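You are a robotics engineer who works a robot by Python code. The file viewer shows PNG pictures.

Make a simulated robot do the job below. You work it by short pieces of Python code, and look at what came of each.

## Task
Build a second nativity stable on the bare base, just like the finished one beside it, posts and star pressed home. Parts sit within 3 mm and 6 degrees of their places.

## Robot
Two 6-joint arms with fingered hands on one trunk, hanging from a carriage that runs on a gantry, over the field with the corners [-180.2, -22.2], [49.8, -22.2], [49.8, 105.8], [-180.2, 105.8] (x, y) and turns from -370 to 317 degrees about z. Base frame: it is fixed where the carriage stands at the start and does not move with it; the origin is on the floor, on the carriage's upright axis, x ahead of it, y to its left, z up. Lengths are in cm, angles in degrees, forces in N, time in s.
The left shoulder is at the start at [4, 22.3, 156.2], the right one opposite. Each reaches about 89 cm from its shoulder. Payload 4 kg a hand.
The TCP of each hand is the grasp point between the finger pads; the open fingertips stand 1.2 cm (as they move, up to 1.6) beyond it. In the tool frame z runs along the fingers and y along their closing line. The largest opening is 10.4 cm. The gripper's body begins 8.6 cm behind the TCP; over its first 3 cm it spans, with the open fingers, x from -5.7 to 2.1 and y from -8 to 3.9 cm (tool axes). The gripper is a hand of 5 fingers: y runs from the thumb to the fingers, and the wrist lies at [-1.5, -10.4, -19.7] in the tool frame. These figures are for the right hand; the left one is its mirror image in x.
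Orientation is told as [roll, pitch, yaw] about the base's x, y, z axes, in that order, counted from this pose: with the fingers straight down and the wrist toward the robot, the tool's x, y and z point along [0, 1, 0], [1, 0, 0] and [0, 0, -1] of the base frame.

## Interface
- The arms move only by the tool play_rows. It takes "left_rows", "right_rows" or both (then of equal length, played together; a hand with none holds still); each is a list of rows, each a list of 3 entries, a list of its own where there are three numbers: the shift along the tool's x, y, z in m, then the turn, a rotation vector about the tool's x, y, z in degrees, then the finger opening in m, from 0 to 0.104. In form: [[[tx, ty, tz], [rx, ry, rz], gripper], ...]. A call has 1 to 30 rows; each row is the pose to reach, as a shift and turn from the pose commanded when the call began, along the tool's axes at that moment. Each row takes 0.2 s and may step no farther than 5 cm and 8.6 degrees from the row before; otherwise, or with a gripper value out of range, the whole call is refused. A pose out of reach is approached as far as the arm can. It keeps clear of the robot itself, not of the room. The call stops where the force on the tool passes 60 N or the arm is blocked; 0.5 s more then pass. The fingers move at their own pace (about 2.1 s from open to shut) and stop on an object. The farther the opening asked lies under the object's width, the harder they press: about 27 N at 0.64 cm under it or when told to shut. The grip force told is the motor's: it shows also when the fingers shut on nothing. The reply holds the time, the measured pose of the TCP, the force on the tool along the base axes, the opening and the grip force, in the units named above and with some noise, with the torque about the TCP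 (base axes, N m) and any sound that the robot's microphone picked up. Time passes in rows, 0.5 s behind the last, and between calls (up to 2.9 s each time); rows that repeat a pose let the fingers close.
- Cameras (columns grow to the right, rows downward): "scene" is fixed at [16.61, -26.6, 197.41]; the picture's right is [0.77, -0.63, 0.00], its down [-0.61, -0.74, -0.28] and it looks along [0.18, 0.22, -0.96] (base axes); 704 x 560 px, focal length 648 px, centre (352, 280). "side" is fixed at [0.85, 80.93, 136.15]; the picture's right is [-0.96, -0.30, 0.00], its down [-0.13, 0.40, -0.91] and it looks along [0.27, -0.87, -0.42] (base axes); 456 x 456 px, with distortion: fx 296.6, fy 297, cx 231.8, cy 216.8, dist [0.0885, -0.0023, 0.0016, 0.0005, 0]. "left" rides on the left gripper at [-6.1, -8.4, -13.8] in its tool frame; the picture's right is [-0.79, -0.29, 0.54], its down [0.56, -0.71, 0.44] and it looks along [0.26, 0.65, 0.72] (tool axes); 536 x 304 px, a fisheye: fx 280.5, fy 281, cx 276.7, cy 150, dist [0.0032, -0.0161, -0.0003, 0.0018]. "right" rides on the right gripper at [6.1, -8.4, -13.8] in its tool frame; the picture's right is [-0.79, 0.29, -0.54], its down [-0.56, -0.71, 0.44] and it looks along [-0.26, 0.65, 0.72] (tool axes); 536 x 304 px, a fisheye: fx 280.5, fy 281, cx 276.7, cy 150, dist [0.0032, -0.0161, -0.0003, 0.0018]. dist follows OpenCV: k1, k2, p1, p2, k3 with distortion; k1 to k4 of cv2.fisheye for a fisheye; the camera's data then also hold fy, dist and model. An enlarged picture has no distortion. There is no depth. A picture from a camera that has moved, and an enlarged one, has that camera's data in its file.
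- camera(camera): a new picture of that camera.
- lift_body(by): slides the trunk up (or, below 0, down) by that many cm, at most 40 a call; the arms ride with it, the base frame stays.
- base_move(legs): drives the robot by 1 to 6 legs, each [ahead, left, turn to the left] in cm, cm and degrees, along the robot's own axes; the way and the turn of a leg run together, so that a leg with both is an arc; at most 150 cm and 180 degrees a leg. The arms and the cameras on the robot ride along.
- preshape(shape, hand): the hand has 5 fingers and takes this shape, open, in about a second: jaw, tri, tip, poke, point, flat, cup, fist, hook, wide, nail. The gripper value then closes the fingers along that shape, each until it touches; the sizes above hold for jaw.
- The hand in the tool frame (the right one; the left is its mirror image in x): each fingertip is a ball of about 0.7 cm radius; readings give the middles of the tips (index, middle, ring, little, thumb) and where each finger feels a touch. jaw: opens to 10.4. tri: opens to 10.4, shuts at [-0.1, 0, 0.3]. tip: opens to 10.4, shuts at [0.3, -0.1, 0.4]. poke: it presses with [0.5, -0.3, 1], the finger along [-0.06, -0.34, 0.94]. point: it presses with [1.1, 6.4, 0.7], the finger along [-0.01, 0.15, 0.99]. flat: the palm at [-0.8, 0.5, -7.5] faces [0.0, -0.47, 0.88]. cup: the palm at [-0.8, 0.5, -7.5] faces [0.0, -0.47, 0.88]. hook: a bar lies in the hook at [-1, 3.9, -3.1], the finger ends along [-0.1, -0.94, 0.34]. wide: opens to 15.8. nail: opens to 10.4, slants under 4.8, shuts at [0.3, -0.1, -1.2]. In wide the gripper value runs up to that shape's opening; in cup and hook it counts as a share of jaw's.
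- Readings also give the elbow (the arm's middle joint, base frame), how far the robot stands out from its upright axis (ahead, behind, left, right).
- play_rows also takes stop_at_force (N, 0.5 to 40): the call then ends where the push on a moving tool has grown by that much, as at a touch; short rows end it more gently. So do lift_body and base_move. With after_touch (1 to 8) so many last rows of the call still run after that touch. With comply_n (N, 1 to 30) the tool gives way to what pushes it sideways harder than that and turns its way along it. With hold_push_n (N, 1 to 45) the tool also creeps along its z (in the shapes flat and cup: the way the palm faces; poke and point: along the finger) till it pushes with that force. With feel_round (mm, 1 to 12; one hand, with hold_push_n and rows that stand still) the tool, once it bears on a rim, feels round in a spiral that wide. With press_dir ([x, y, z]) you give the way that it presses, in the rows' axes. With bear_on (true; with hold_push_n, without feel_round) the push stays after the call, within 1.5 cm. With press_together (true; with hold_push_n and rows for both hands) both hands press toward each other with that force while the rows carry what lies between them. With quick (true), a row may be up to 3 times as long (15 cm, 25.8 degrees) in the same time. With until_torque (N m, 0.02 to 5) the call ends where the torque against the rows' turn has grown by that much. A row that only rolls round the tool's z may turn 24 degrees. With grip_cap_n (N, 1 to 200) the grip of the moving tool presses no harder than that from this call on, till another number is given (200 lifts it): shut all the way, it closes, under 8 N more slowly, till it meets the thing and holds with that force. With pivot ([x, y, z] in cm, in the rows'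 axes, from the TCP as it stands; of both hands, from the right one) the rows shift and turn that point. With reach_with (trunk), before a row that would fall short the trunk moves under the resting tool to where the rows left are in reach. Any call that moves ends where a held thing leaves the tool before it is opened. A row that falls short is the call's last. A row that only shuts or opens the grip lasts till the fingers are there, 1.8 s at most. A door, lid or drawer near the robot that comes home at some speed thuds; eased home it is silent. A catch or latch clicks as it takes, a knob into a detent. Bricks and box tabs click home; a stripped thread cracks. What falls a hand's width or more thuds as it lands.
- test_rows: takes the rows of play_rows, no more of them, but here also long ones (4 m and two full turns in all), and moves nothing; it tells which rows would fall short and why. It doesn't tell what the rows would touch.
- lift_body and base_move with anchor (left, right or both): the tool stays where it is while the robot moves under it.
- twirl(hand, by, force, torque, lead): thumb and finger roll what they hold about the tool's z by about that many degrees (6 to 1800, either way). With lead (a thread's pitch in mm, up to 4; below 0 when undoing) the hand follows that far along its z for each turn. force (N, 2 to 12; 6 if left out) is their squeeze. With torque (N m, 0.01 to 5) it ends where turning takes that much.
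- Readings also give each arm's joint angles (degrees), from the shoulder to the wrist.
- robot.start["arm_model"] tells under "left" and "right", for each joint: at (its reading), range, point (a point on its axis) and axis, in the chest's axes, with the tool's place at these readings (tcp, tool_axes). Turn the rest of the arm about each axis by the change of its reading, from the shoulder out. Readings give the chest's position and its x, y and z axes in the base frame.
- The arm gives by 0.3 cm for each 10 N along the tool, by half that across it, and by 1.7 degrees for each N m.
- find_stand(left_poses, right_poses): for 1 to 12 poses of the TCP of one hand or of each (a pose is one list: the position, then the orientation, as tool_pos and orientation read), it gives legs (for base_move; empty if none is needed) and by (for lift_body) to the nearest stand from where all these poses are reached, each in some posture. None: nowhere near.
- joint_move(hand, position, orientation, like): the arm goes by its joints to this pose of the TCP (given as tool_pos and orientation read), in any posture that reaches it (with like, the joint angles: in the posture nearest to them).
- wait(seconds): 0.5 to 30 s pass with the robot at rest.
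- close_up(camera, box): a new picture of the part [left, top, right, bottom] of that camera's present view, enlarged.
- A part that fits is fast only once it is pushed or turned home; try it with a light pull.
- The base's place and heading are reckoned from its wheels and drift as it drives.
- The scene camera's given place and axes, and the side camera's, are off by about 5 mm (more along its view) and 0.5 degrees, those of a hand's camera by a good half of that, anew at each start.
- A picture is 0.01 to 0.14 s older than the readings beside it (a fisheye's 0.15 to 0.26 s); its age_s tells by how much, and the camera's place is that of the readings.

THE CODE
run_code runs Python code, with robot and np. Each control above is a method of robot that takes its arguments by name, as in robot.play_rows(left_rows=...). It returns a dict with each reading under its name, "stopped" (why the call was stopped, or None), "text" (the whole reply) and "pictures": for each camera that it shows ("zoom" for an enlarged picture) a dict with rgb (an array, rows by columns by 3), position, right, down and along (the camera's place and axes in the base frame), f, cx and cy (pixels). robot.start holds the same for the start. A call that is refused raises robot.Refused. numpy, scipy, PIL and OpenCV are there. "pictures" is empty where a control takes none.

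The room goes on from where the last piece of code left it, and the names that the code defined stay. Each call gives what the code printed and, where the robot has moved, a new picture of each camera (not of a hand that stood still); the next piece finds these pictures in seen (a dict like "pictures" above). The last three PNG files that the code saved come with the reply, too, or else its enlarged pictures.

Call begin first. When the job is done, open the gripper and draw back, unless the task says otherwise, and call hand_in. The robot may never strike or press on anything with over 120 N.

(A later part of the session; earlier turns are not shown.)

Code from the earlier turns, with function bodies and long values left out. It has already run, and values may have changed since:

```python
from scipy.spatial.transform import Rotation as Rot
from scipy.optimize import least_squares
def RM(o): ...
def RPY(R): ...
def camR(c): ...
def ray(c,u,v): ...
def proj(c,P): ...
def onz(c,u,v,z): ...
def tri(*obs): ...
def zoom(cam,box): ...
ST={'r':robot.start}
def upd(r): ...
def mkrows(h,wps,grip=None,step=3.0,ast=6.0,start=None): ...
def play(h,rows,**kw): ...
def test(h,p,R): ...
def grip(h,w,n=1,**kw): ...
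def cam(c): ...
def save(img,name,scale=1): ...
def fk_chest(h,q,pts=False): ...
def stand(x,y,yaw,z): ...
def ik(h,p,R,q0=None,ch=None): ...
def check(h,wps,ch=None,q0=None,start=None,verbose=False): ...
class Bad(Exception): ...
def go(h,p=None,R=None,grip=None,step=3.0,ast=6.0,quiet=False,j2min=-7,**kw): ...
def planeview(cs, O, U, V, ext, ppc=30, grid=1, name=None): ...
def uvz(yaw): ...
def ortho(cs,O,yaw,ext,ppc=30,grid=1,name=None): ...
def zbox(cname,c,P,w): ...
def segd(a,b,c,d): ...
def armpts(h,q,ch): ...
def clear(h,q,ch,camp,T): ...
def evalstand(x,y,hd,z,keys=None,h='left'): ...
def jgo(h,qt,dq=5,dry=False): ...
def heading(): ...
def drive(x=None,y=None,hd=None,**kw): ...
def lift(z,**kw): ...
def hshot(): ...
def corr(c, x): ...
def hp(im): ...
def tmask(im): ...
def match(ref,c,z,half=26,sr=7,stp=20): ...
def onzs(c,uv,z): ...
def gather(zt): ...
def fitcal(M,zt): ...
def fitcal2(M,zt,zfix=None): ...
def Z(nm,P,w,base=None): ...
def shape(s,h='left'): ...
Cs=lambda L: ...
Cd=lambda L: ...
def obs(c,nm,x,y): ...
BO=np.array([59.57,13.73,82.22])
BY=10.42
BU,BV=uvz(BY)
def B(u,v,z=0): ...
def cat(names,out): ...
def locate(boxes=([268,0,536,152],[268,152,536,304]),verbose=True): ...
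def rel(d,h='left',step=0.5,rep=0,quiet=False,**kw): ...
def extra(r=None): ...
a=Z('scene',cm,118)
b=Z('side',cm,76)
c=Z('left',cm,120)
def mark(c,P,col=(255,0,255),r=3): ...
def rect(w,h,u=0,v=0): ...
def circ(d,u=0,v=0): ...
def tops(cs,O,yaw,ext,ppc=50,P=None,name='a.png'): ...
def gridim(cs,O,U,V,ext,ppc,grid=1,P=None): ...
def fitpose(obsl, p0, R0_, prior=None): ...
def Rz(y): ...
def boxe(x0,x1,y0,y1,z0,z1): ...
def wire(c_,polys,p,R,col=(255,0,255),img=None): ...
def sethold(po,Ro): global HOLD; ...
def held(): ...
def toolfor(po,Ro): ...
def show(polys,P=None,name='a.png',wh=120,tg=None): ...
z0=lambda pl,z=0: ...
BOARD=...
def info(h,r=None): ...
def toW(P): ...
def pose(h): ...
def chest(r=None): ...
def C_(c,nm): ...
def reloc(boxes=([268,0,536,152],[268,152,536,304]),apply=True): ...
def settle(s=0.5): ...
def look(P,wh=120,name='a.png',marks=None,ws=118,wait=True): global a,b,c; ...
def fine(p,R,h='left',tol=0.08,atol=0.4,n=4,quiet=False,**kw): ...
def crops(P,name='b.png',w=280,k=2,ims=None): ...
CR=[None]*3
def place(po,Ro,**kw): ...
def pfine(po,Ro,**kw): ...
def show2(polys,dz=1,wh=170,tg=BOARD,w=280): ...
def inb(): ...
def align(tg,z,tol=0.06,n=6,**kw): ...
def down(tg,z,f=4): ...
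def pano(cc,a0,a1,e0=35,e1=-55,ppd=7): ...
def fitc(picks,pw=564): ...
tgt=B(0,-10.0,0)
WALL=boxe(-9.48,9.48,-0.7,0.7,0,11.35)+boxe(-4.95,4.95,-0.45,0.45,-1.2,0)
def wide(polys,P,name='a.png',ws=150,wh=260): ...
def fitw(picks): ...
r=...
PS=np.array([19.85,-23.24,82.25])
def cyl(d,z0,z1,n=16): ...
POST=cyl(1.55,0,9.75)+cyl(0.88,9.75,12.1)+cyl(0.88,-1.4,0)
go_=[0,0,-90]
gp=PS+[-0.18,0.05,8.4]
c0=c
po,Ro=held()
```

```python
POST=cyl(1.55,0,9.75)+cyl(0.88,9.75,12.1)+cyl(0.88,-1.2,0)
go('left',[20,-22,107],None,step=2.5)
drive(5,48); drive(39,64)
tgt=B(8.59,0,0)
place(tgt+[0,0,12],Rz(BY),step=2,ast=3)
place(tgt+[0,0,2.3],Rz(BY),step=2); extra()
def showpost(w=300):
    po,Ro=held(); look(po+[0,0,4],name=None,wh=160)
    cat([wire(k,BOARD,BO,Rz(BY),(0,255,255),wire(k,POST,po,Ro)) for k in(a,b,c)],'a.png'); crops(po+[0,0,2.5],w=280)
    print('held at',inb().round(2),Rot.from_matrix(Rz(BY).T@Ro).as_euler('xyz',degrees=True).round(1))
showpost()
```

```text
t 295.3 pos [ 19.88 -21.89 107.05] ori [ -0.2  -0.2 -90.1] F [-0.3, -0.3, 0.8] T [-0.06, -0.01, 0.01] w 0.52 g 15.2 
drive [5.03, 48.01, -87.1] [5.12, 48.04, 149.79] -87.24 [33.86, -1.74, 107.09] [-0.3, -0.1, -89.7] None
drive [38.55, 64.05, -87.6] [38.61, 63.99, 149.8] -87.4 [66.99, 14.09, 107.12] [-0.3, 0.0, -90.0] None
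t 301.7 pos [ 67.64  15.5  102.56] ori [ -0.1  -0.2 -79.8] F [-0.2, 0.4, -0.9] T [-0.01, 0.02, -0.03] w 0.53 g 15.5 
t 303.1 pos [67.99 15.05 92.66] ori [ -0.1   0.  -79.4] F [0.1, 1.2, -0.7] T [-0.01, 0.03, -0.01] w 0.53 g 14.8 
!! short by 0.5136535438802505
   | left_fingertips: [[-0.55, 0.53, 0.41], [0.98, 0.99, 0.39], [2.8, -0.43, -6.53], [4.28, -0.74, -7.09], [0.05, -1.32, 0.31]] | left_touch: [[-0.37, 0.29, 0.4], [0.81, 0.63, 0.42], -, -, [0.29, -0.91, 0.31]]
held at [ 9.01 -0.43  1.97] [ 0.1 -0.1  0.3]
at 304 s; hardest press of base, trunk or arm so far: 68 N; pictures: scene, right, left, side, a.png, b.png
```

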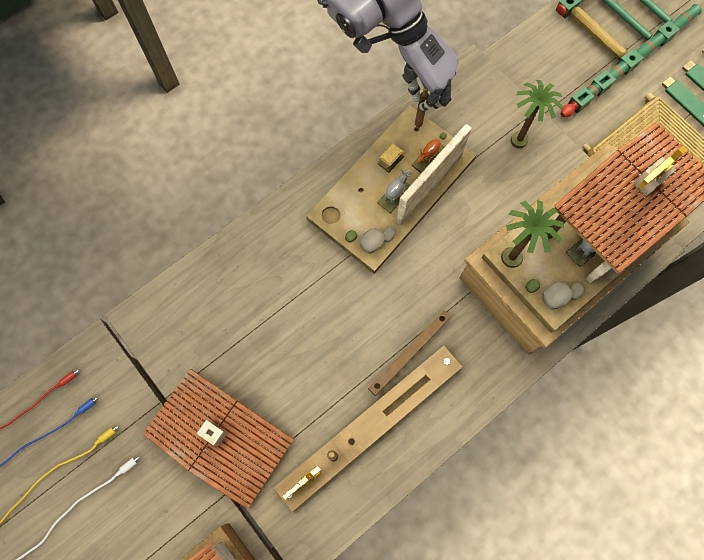

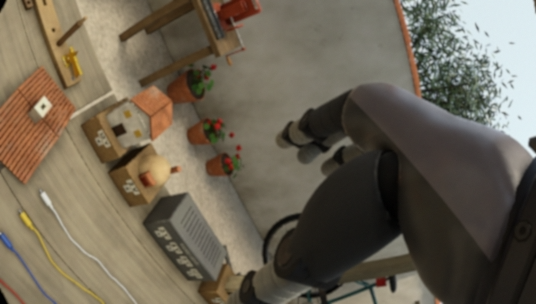

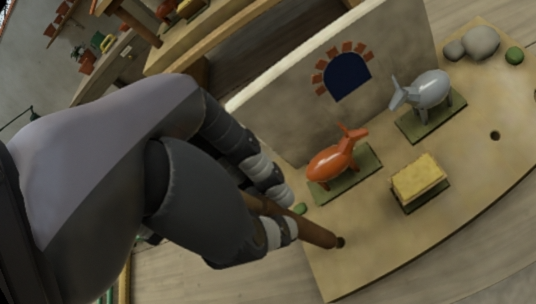

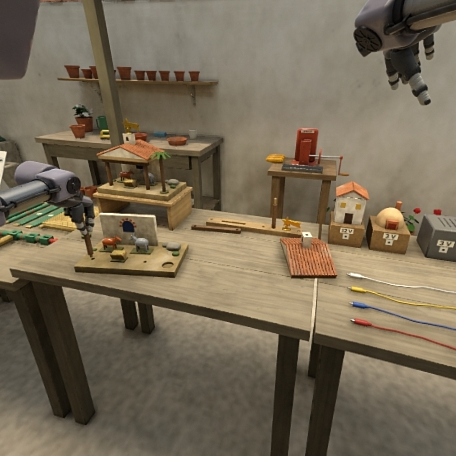

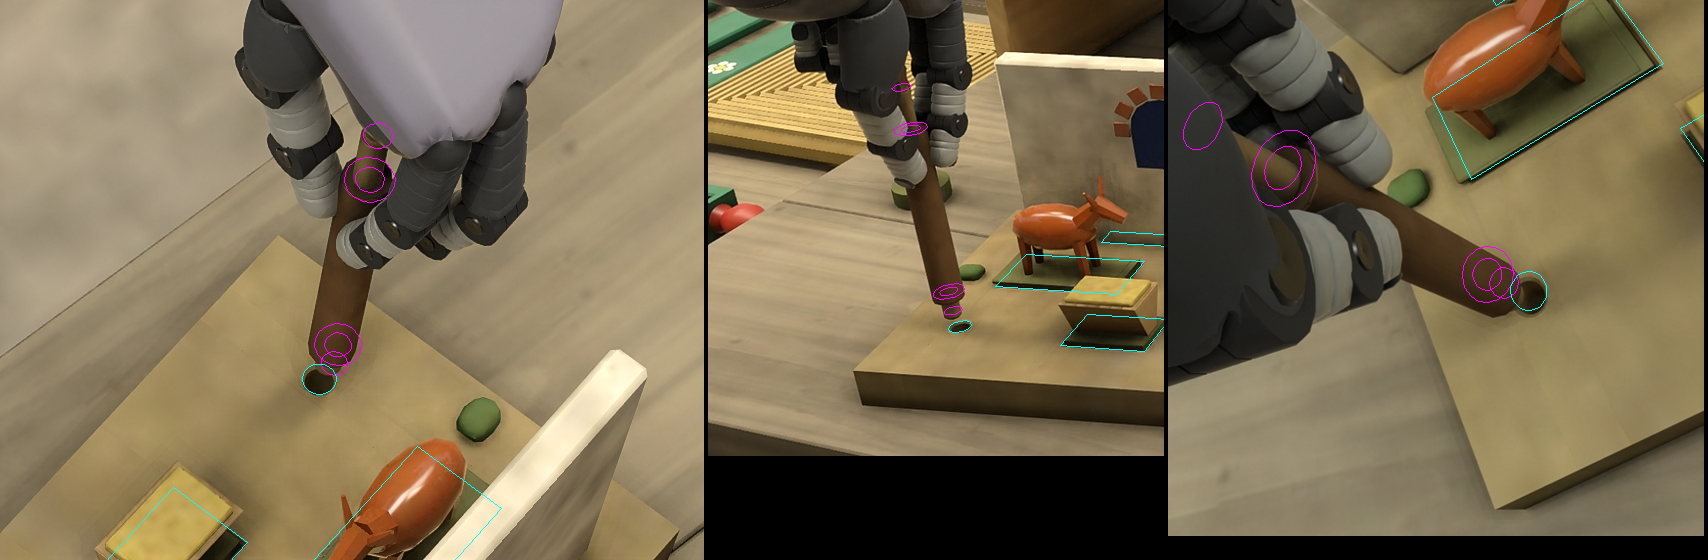

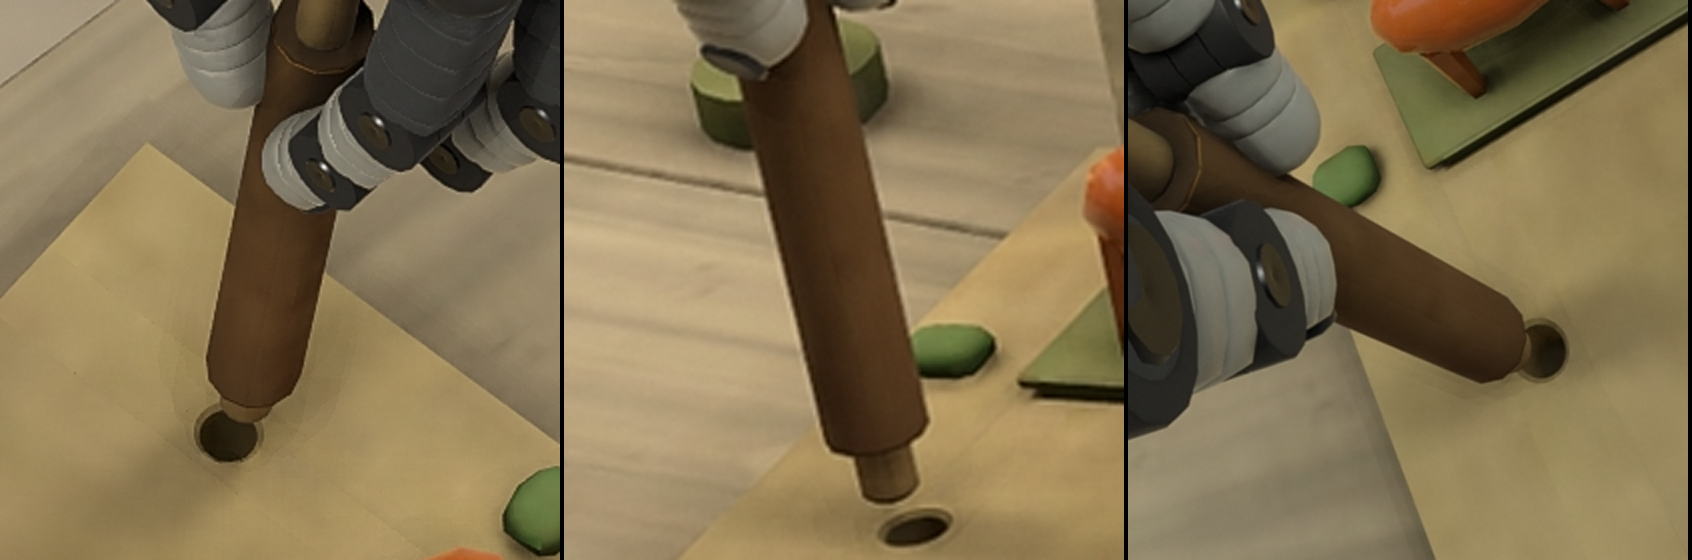

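```python
from scipy.ndimage import map_coordinates, gaussian_filter1d
def fitcyl(cams,po,Ro,rad,zs,srch=0.5,verbose=True):
    for it in range(3):
        obs_=[]
        for ci,cc in enumerate(cams):
            im=cc['rgb'].astype(np.float32)+3; F=np.log(im[...,0]/im[...,1])*3-np.log(im.mean(2))*0.5
            for z in zs:
                P=po+Ro[:,2]*z; n=np.cross(Ro[:,2],P-cc['position']); n/=np.linalg.norm(n)
                for s in(1,-1):
                    t=np.arange(-srch,srch,0.01); uv=proj(cc,P+np.outer(rad+t,n)*s)
                    if uv.min()<2 or uv[:,0].max()>im.shape[1]-3 or uv[:,1].max()>im.shape[0]-3: continue
                    f=map_coordinates(F,[uv[:,1],uv[:,0]],order=1); g=-gaussian_filter1d(f,3,order=1); k=g.argmax()
                    if k<10 or k>len(t)-11: continue
                    i_=map_coordinates(im[...,0]/im[...,1],[uv[max(k-12,0),1:],uv[max(k-12,0),:1]],order=1)[0]
                    if g[k]>0.015 and i_>1.25: obs_.append((ci,s,)+ray(cc,*uv[k]))
        def res(x):
            p=po+Ro[:,0]*x[0]+Ro[:,1]*x[1]; ax=Ro[:,2]+Ro[:,0]*x[2]+Ro[:,1]*x[3]; ax=ax/np.linalg.norm(ax); out=[]
            for ci,s,o,d in obs_:
                n=np.cross(ax,d); n/=np.linalg.norm(n); out.append(((o-p)@n*s-rad-x[4+ci])/0.03)
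            return np.r_[out,x[:2]/1,x[2:4]/0.2,x[4:]/0.05]
        s_=least_squares(res,np.zeros(4+len(cams)),loss='cauchy'); x=s_.x
        po=po+Ro[:,0]*x[0]+Ro[:,1]*x[1]; ax=Ro[:,2]+Ro[:,0]*x[2]+Ro[:,1]*x[3]; ax/=np.linalg.norm(ax)
        Ro=Rot.align_vectors([ax],[Ro[:,2]])[0].as_matrix()@Ro; srch=max(0.25,srch*0.6)
    if verbose: print('n',[sum(o[0]==i for o in obs_) for i in range(len(cams))],'med res %.3f'%(np.median(np.abs(s_.fun))*0.03),'dr',x[4:].round(2),'base',(Rz(BY).T@(po-BO)).round(2),'tilt',np.degrees(Rz(BY).T@Ro[:,2])[:2].round(1))
    return po,Ro
ZS=np.arange(0.8,6.5,0.3)
po,Ro=fitcyl([a,b,c],*held(),0.76,ZS)
o,d=ray(CR[1],877,432); P,_=tri((CR[1],877,432),(CR[0],255,362)); print('shoulder',Rz(BY).T@(P-BO))
t=np.linalg.lstsq(np.c_[Ro[:,2],-d],o-po,rcond=None)[0]; print(t[0]); po=po+Ro[:,2]*t[0]
sethold(po,Ro)
place(tgt+[0,0,1.9],Rz(BY),step=2,ast=2); align(tgt,1.6,n=5,tol=0.07)
showpost(); po,Ro=fitcyl([a,b,c],*held(),0.76,ZS)
```

```text
n [33, 38, 19] med res 0.001 dr [ 0.03  0.02 -0.14] base [ 8.89 -0.04  1.97] tilt [ 0.3 -0.6]
shoulder [ 8.92 -0.05  1.82]
-0.15107098097528252
hold [ 0.32 -0.35  8.56]
t 304.2 pos [67.41 15.15 92.85] ori [  0.3  -0.5 -79.9] F [0.5, 0.4, -0.4] T [0.06, -0.02, 0.0] w 0.61 g 14.7 
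aligned 4 [ 8.65 -0.03  1.6 ]
held at [ 8.66 -0.01  1.6 ] [ 0.2 -0.1 -0.2]
n [33, 38, 33] med res 0.002 dr [0.03 0.02 0.01] base [ 8.6  -0.21  1.6 ] tilt [0.4 0.1]
at 307 s; hardest press of base, trunk or arm so far: 68 N; pictures: scene, left, side, a.png, b.png
```

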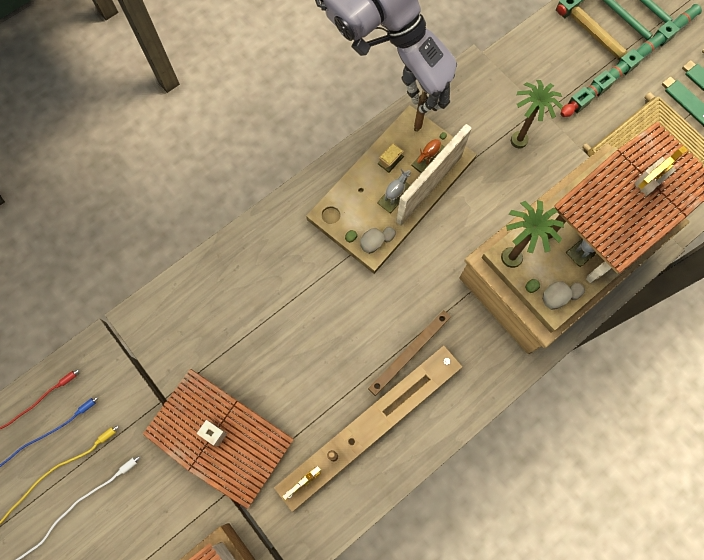

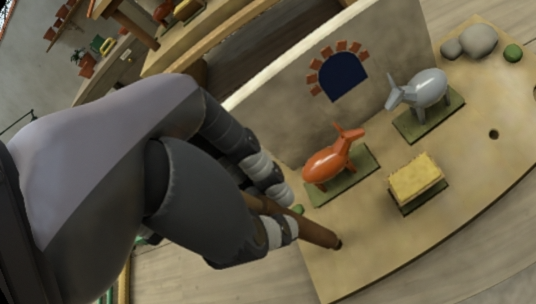

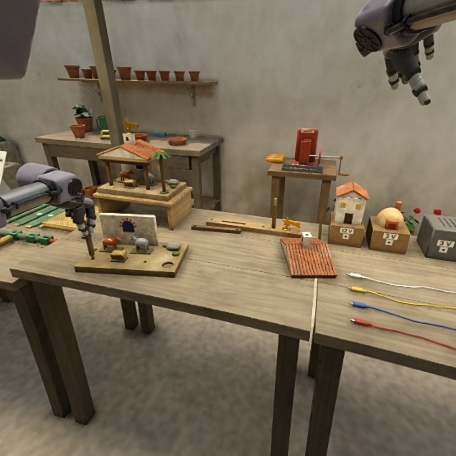

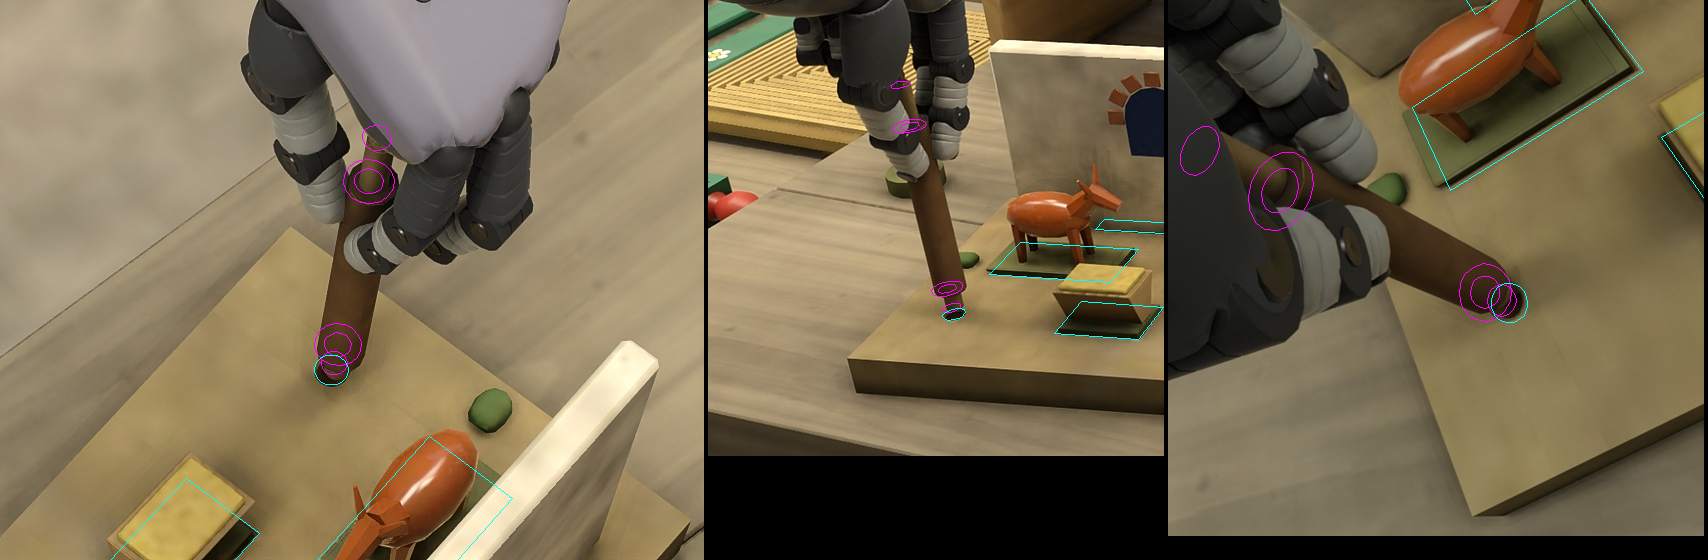

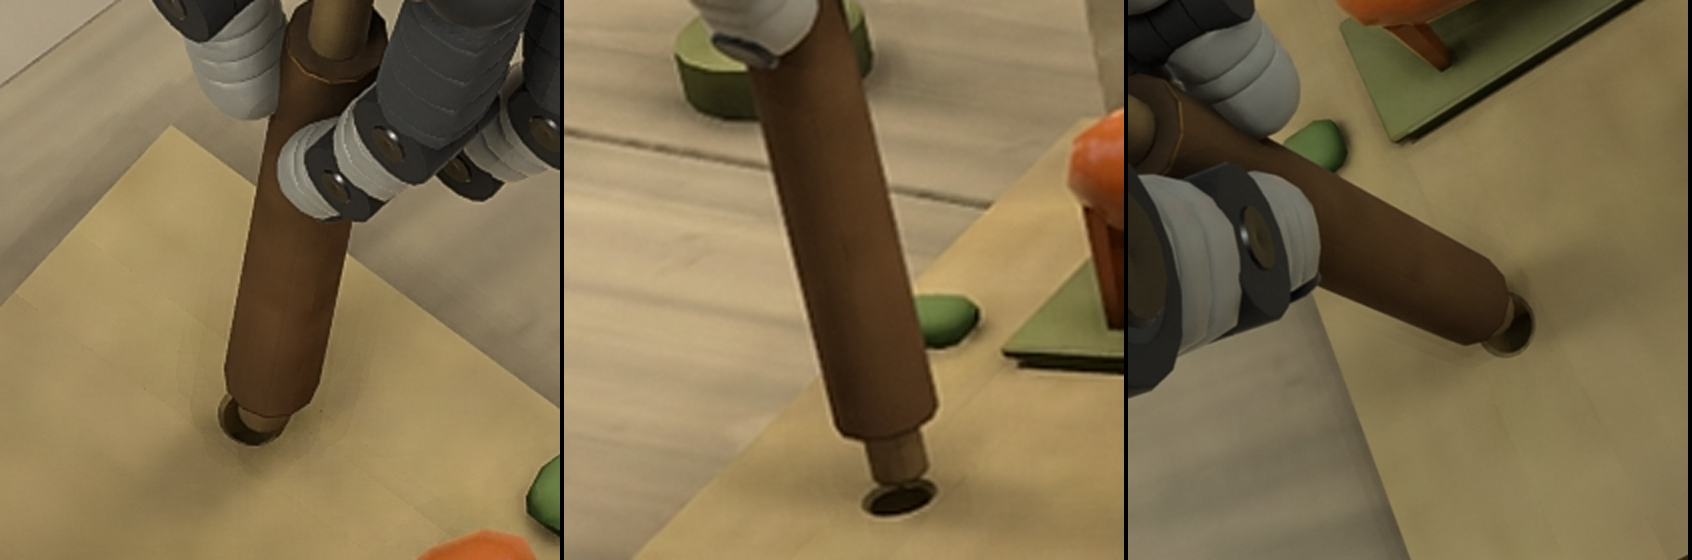

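```python
sethold(po+BV*0.03,Ro)
align(tgt,1.5,n=8,tol=0.06)
r=down(tgt,0.85,f=4); settle(); extra()
showpost(); po,Ro=fitcyl([a,b,c],*held(),0.76,ZS)
```

```text
hold [ 0.26 -0.19  8.56]
aligned 1 [8.64 0.01 1.6 ]
t 308.6 pos [67.68 15.07 91.45] ori [  0.3  -0.4 -79.9] F [0.4, -0.5, 0.3] T [-0.03, -0.03, -0.01] w 0.59 g 15.4 
  at [ 8.52 -0.03  0.67]
   | left_mean force: [-0.3, -0.22, 0.37] | left_fingertips: [[-0.55, 0.53, 0.41], [0.98, 0.99, 0.39], [2.8, -0.43, -6.53], [4.28, -0.74, -7.09], [0.05, -1.32, 0.31]] | left_touch: [[-0.31, 0.26, 0.39], [0.89, 0.65, 0.38], -, -, [0.15, -0.8, 0.31]]
held at [ 8.54 -0.06  0.7 ] [-0.1  0.4 -0.2]
n [33, 38, 32] med res 0.008 dr [ 0.03  0.02 -0.02] base [ 8.6  -0.02  0.7 ] tilt [ 0.3 -0. ]
at 310 s; hardest press of base, trunk or arm so far: 68 N; pictures: scene, left, side, a.png, b.png
```

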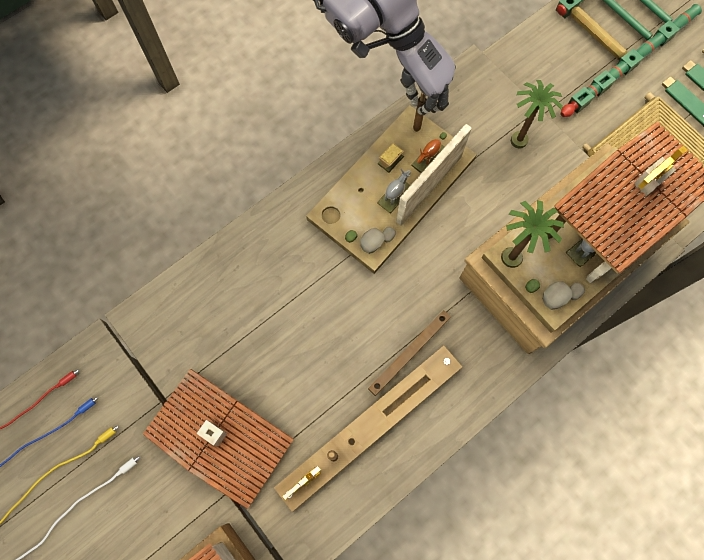

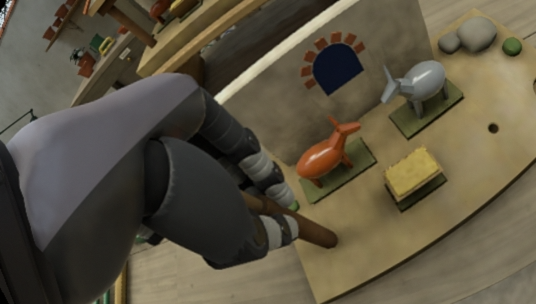

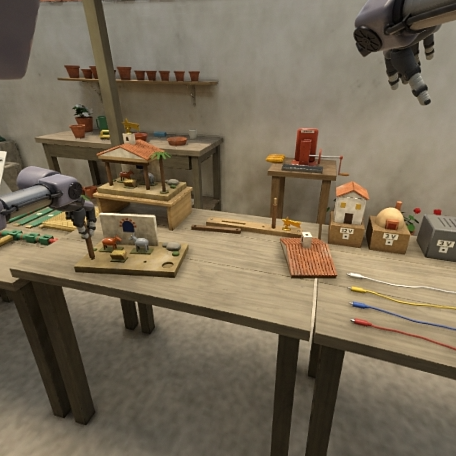

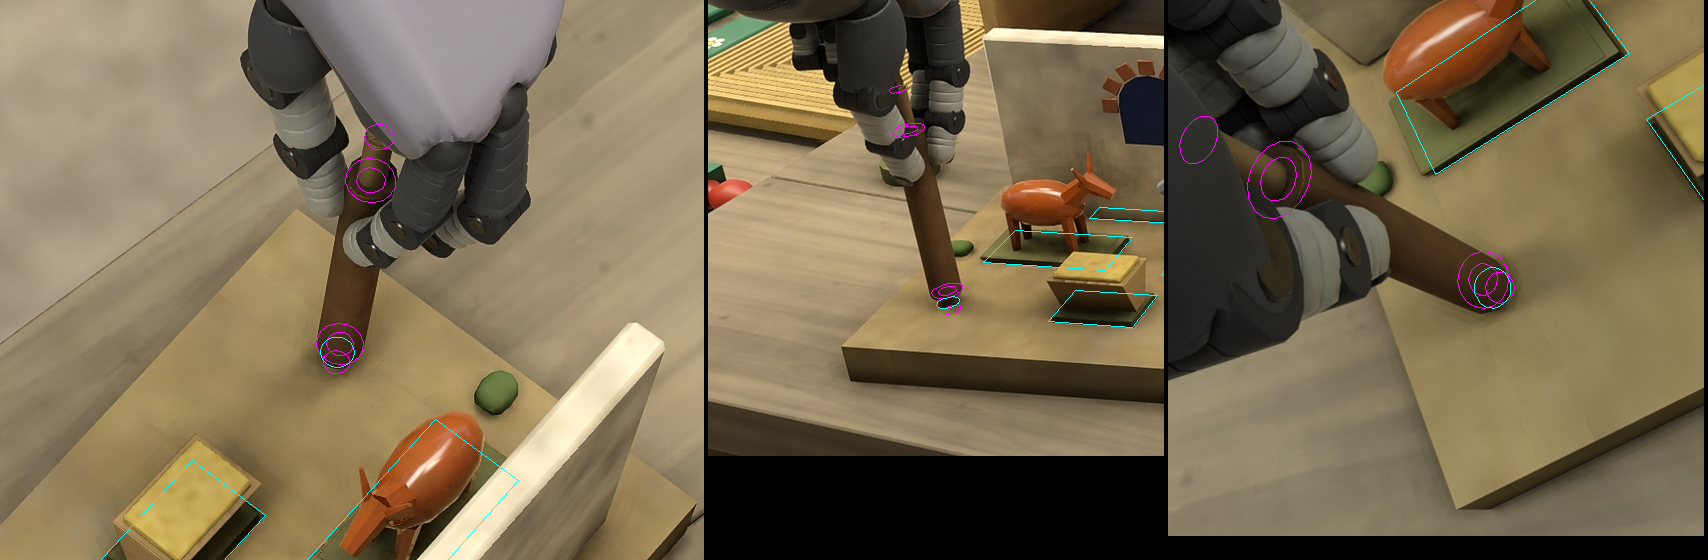

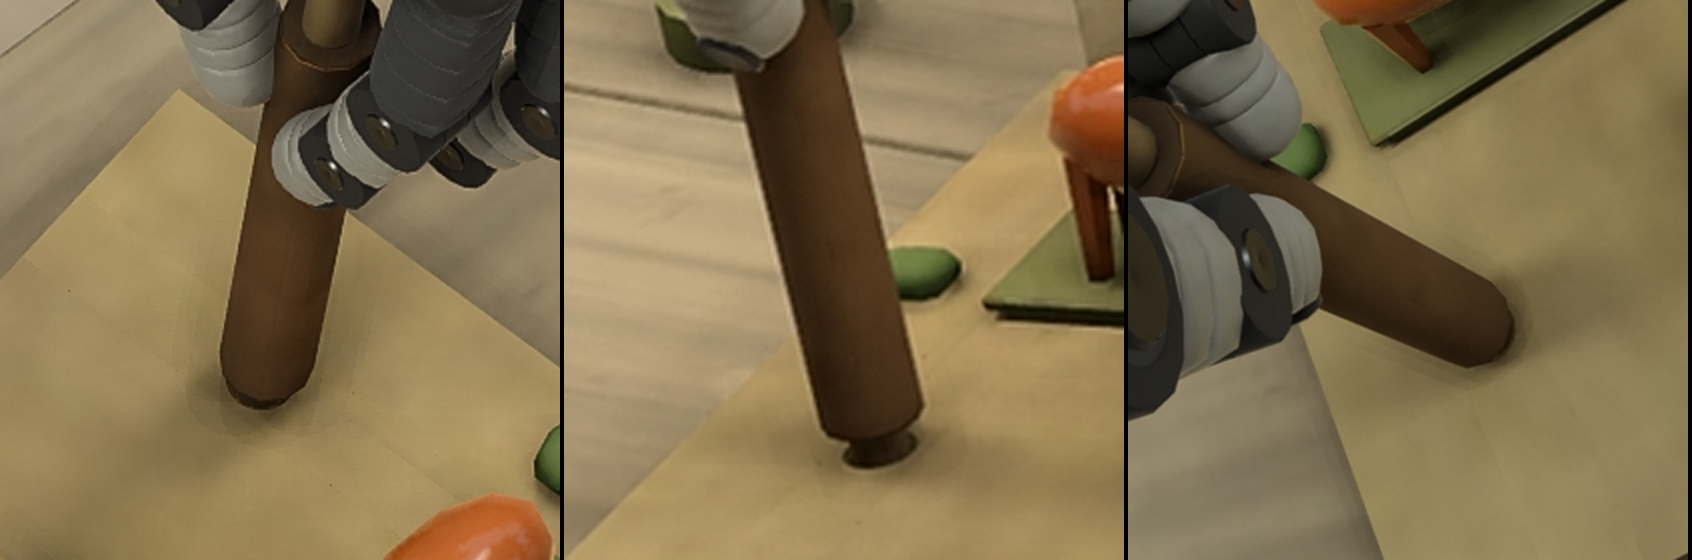

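```python
sethold(po,Ro)
grip('left',0,n=2,grip_cap_n=27)
for i in range(4):
    e=tgt-held()[0]; e[2]=-0.3
    r=rel(e*[0.5,0.5,1],step=5,stop_at_force=25); extra(); settle(); print('   z',inb().round(2),ST['r']['left_mean force'])
    if ST['r']['left_mean force'][2]>14: break
showpost(); po,Ro=fitcyl([a,b,c],*held(),0.76,ZS)
```

```text
hold [ 0.32 -0.23  8.56]
t 310.3 pos [67.69 15.04 91.49] ori [  0.3  -0.5 -79.9] F [-0.3, -0.6, -0.4] T [0.03, 0.02, 0.03] w 0.39 g 27.0 
t 310.8 pos [67.61 15.02 91.28] ori [  0.3  -0.5 -79.9] F [0.8, 0.3, -0.7] T [0.04, 0.0, -0.02] w 0.37 g 26.7 
   | left_fingertips: [[-0.56, 0.37, 0.41], [0.98, 0.99, 0.39], [2.8, -0.43, -6.53], [4.28, -0.74, -7.09], [-0.08, -1.18, 0.2]] | left_touch: [[-0.23, 0.28, 0.4], [0.87, 0.6, 0.45], -, -, [0.19, -0.76, 0.27]]
   z [ 8.51 -0.04  0.51] [0.13, 0.03, -0.38]
t 311.8 pos [67.55 15.17 91.06] ori [  0.3  -0.5 -79.9] F [0.1, 0.3, 0.9] T [-0.01, -0.03, 0.01] w 0.34 g 27.5 
   | left_fingertips: [[-0.56, 0.37, 0.41], [0.98, 0.99, 0.39], [2.8, -0.43, -6.53], [4.28, -0.74, -7.09], [-0.08, -1.18, 0.2]] | left_touch: [[-0.15, 0.28, 0.36], [0.85, 0.57, 0.4], -, -, [0.27, -0.75, 0.19]]
   z [8.5  0.12 0.28] [-0.01, -0.26, -0.29]
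t 312.9 pos [67.58 14.92 90.78] ori [  0.3  -0.5 -79.9] F [-1.6, 2.4, 5.1] T [0.0, 0.01, 0.0] w 0.44 g 26.8 
   | left_fingertips: [[-0.55, 0.35, 0.27], [1.01, 0.8, 0.3], [2.8, -0.43, -6.53], [4.28, -0.74, -7.09], [-0.08, -1.18, 0.2]] | left_touch: [[-0.26, 0.19, 0.27], [0.87, 0.54, 0.35], -, -, [0.18, -0.78, 0.24]] | heard: snap
   z [ 8.47 -0.13 -0.  ] [-1.99, 2.54, 5.3]
t 313.9 pos [67.6  14.88 90.73] ori [  0.2  -0.6 -79.9] F [-1.8, 5.1, 12.4] T [0.02, 0.01, -0.03] w 0.41 g 27.0 
   | left_fingertips: [[-0.55, 0.35, 0.27], [1.01, 0.8, 0.3], [2.8, -0.43, -6.53], [4.28, -0.74, -7.09], [-0.08, -1.18, 0.2]] | left_touch: [[-0.19, 0.22, 0.34], [0.94, 0.59, 0.31], -, -, [0.16, -0.85, 0.23]]
   z [ 8.45 -0.18 -0.05] [-2.09, 4.8, 11.66]
held at [ 8.45 -0.18 -0.05] [-0.1  0.4 -0.2]
n [31, 38, 34] med res 0.009 dr [ 0.03  0.02 -0.03] base [ 8.59  0.01 -0.05] tilt [ 0.8 -0.6]
at 315 s; hardest press of base, trunk or arm so far: 68 N; pictures: scene, left, side, a.png, b.png
```

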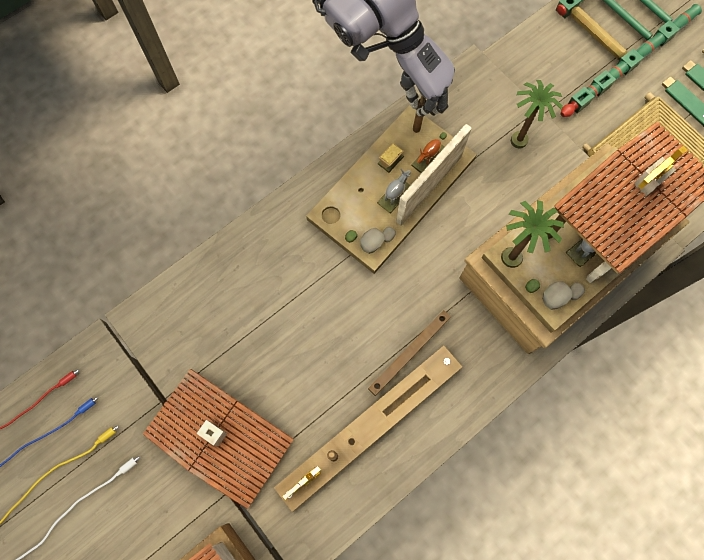

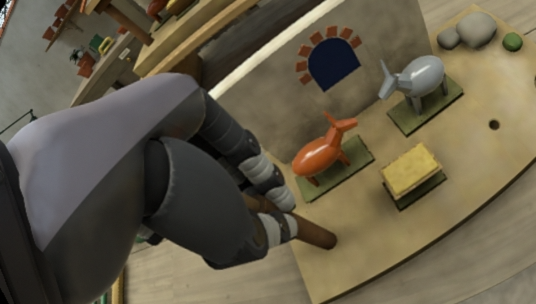

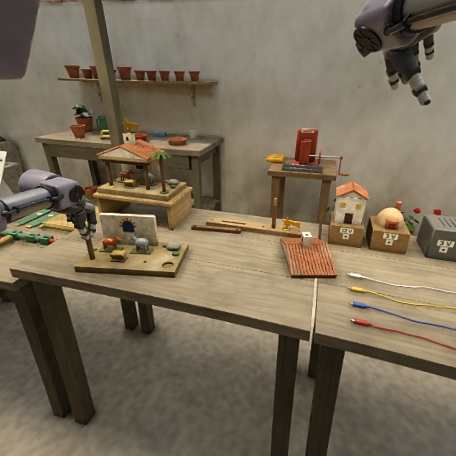

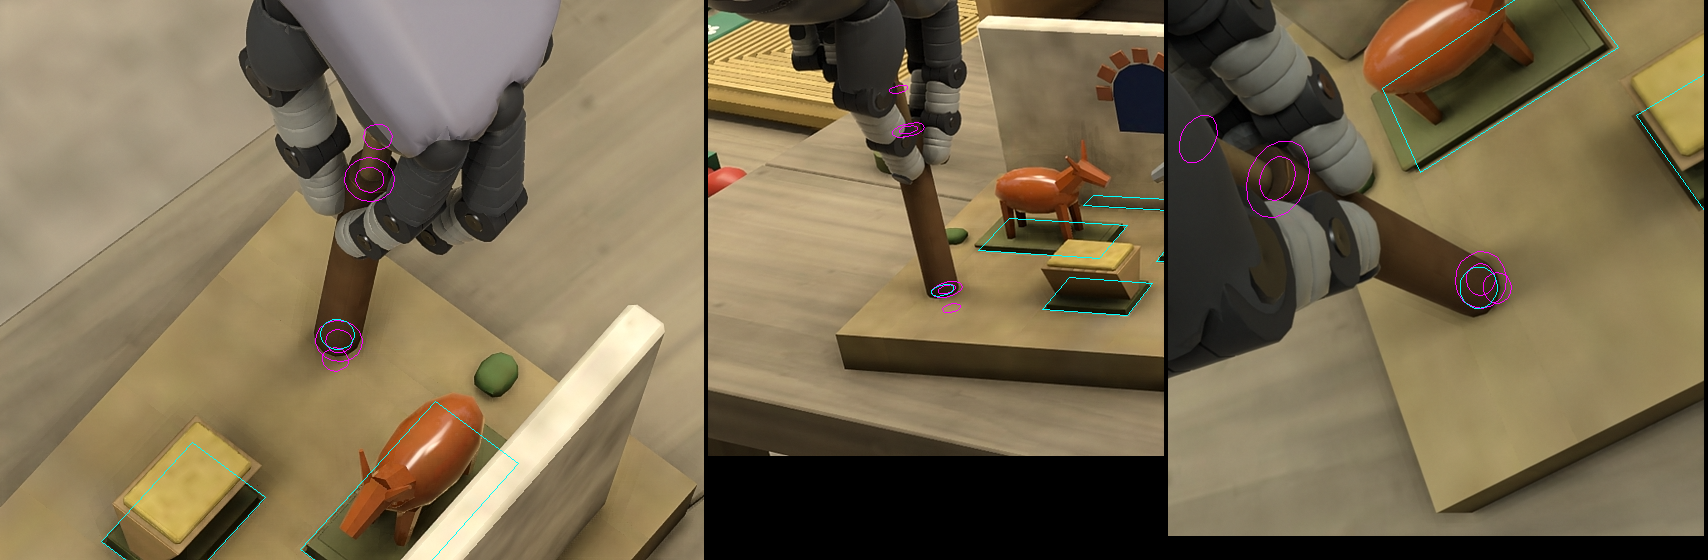

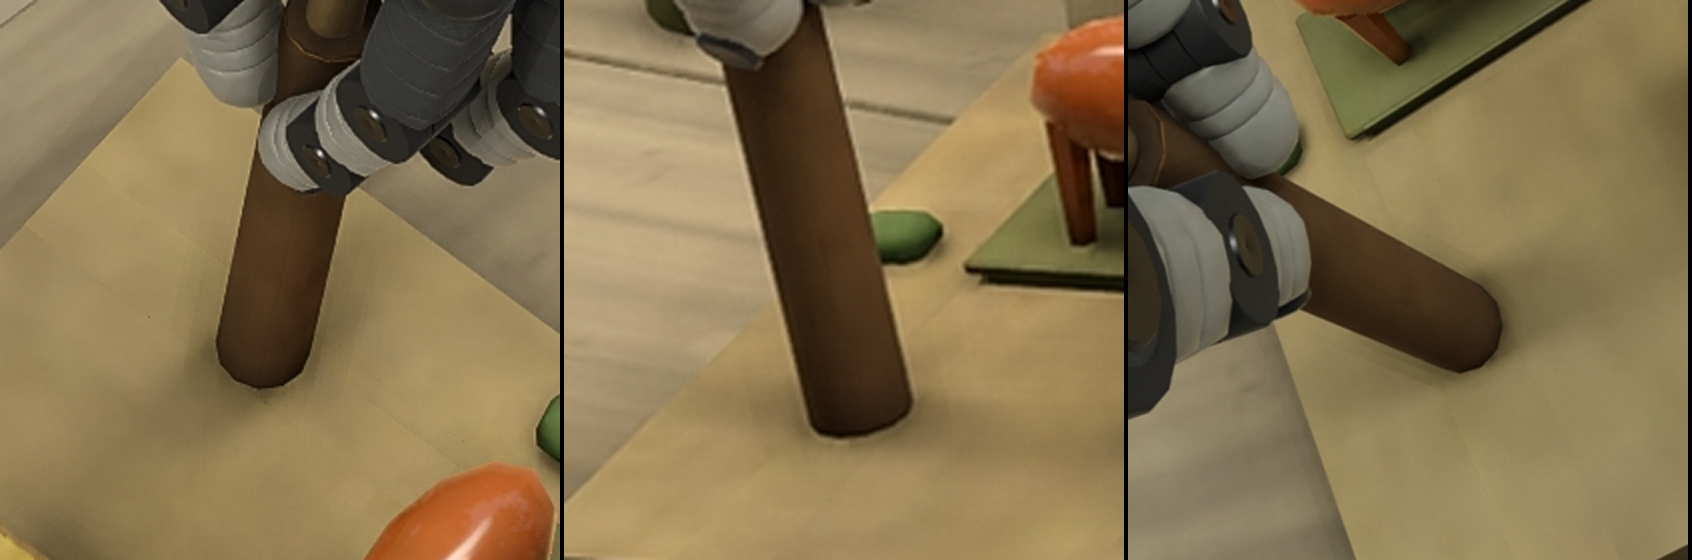

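```python
rel([-0.02,0.08,0.3],step=5); settle(); print('   z',inb().round(2),ST['r']['left_mean force'])
for i in range(4):
    if ST['r']['left_mean force'][2]<-2: break
    rel([0,0,0.1],step=5,stop_at_force=5); extra(); settle(); print('   z',inb().round(2),ST['r']['left_mean force'])
look(tgt+[0,0,4],name=None,wh=160,wait=False); crops(tgt+[0,0,2.5])
```

```text
t 315.6 pos [67.55 14.94 90.76] ori [  0.2  -0.6 -79.9] F [-2.2, 1.7, 4.5] T [-0.03, -0.02, -0.02] w 0.42 g 27.1 
   z [ 8.42 -0.11 -0.01] [-1.53, 0.41, 4.56]
t 316.6 pos [67.55 14.96 90.78] ori [  0.2  -0.6 -79.9] F [-0.6, -0.4, 2.2] T [-0.04, 0.02, -0.06] w 0.42 g 27.1 
   | left_fingertips: [[-0.55, 0.35, 0.27], [1.0, 0.98, 0.3], [2.8, -0.43, -6.53], [4.28, -0.74, -7.09], [-0.08, -1.18, 0.2]] | left_touch: [[-0.16, 0.26, 0.31], [0.95, 0.56, 0.43], -, -, [0.1, -0.81, 0.17]]
   z [ 8.41 -0.1  -0.  ] [-1.73, -0.17, 2.41]
t 317.6 pos [67.56 14.97 90.79] ori [  0.1  -0.5 -79.9] F [-2.2, -0.8, 1.6] T [-0.03, 0.01, -0.04] w 0.42 g 27.1 
   | left_fingertips: [[-0.55, 0.35, 0.27], [1.0, 0.98, 0.3], [2.8, -0.43, -6.53], [4.28, -0.74, -7.09], [-0.08, -1.18, 0.2]] | left_touch: [[-0.16, 0.35, 0.38], [0.93, 0.56, 0.37], -, -, [0.15, -0.81, 0.17]]
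   z [ 8.42 -0.09  0.01] [-2.97, -0.38, 0.97]
t 318.6 pos [67.7  15.23 90.82] ori [  0.1  -0.5 -79.9] F [-1.3, -1.5, -1.1] T [-0.09, 0.0, 0.02] w 0.52 g 26.9 
   | left_fingertips: [[-0.61, 0.53, 0.27], [1.0, 0.98, 0.3], [2.8, -0.43, -6.53], [4.28, -0.74, -7.09], [-0.08, -1.18, 0.2]] | left_touch: [[-0.14, 0.3, 0.26], [0.87, 0.69, 0.42], -, -, [0.22, -0.69, 0.23]]
   z [8.62 0.15 0.04] [-1.86, -1.29, -2.1]
at 319 s; hardest press of base, trunk or arm so far: 68 N; pictures: scene, side, b.png
```

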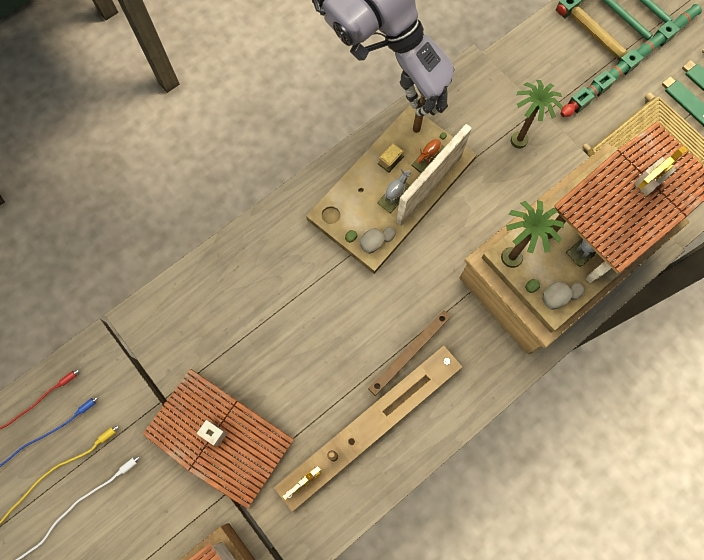

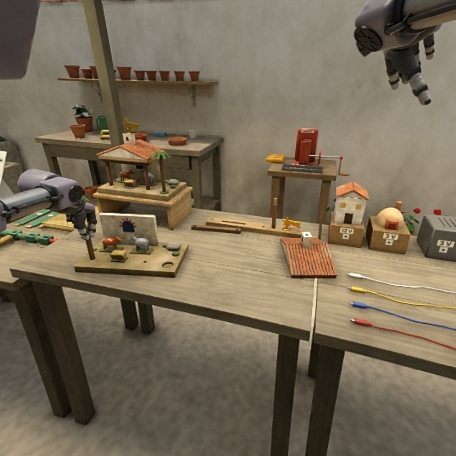

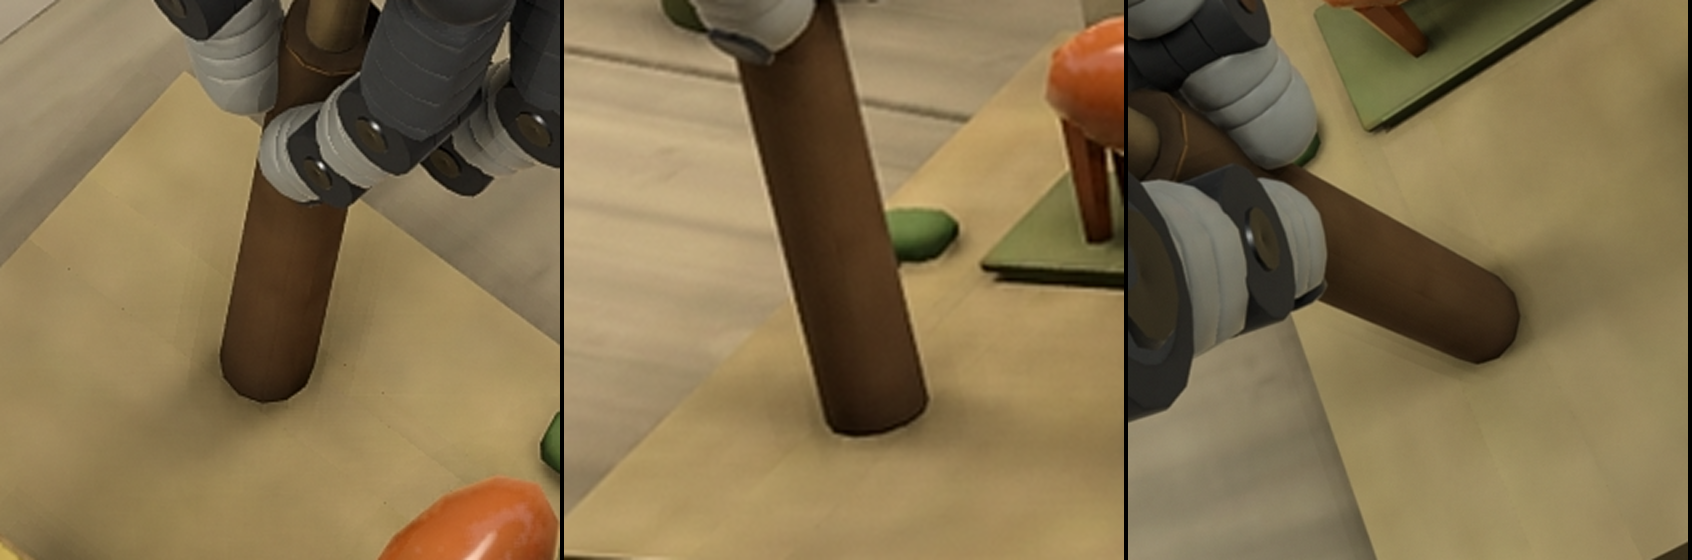

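```python
rel([0,0,-0.1],step=5,stop_at_force=6)
grip('left',4.2,n=2); extra()
rel([0,0,7],step=1.5); extra()
go('left',[68,14,106],[0,0,-90])
look(tgt+[0,0,6],name=None,wh=160); P1o,P1R=fitcyl([a,b,c],tgt,Rz(BY),0.76,np.arange(0.8,9,0.3))
cat([wire(k,POST,tgt,Rz(BY)) for k in(a,b,c)],'c.png')
drive(5,48); drive(-13,28)
PS=np.array([15.92,-23.24,82.15])
gp=PS+[-0.2,0.1,8.45]; go_=[0,0,-90]
go('left',gp+[0,0,7],go_,step=2)
look(PS+[0,0,7],name=None,wh=200)
cat([wire(k,POST,PS,Rz(0)) for k in(a,b,c)],'a.png')
```

```text
t 319.6 pos [67.7  15.23 90.81] ori [  0.2  -0.6 -79.9] F [-2.6, -1.3, -0.6] T [-0.06, -0.02, 0.0] w 0.52 g 27.1 
t 321.4 pos [67.79 15.11 90.82] ori [  0.2  -0.5 -79.8] F [0.1, 0.1, 0.3] T [-0.07, -0.01, -0.01] w 4.28 g 0.0 
   | left_mean force: [-1.38, -0.62, -0.37] | left_fingertips: [[-0.76, 2.73, 0.28], [1.02, 2.8, 0.43], [2.59, -0.69, -5.58], [4.24, -0.96, -6.18], [0.03, -2.85, 0.23]]
t 322.8 pos [67.82 15.35 98.  ] ori [  0.1  -0.6 -79.8] F [1.2, -0.7, -0.7] T [0.04, 0.01, 0.03] w 4.3 g 0.0 
   | left_fingertips: [[-0.85, 2.88, 0.35], [1.02, 2.8, 0.43], [2.59, -0.69, -5.58], [4.24, -0.96, -6.18], [0.03, -2.85, 0.23]]
t 323.9 pos [ 67.73  13.94 105.96] ori [  0.1   0.  -89.8] F [-0.6, 0.3, 0.6] T [0.01, 0.0, 0.0] w 4.3 g 0.0 
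n [56, 56, 56] med res 0.009 dr [0.03 0.02 0.02] base [ 8.57 -0.   -0.  ] tilt [ 0.1 -0.1]
drive [3.38, 48.55, -88.3] [3.33, 48.5, 149.97] -88.45 [31.49, -2.4, 105.89] [0.0, 0.1, -90.9] None
drive [-12.43, 27.8, -88.5] [-12.62, 27.79, 149.9] -88.46 [15.56, -23.14, 105.92] [0.0, 0.2, -90.9] None
t 331.0 pos [ 15.57 -23.31  97.51] ori [  0.1  -0.1 -90.2] F [-0.2, 0.0, 0.3] T [0.02, -0.01, 0.02] w 4.3 g 0.2
at 332 s; hardest press of base, trunk or arm so far: 68 N; pictures: scene, right, left, side, c.png, a.png
```

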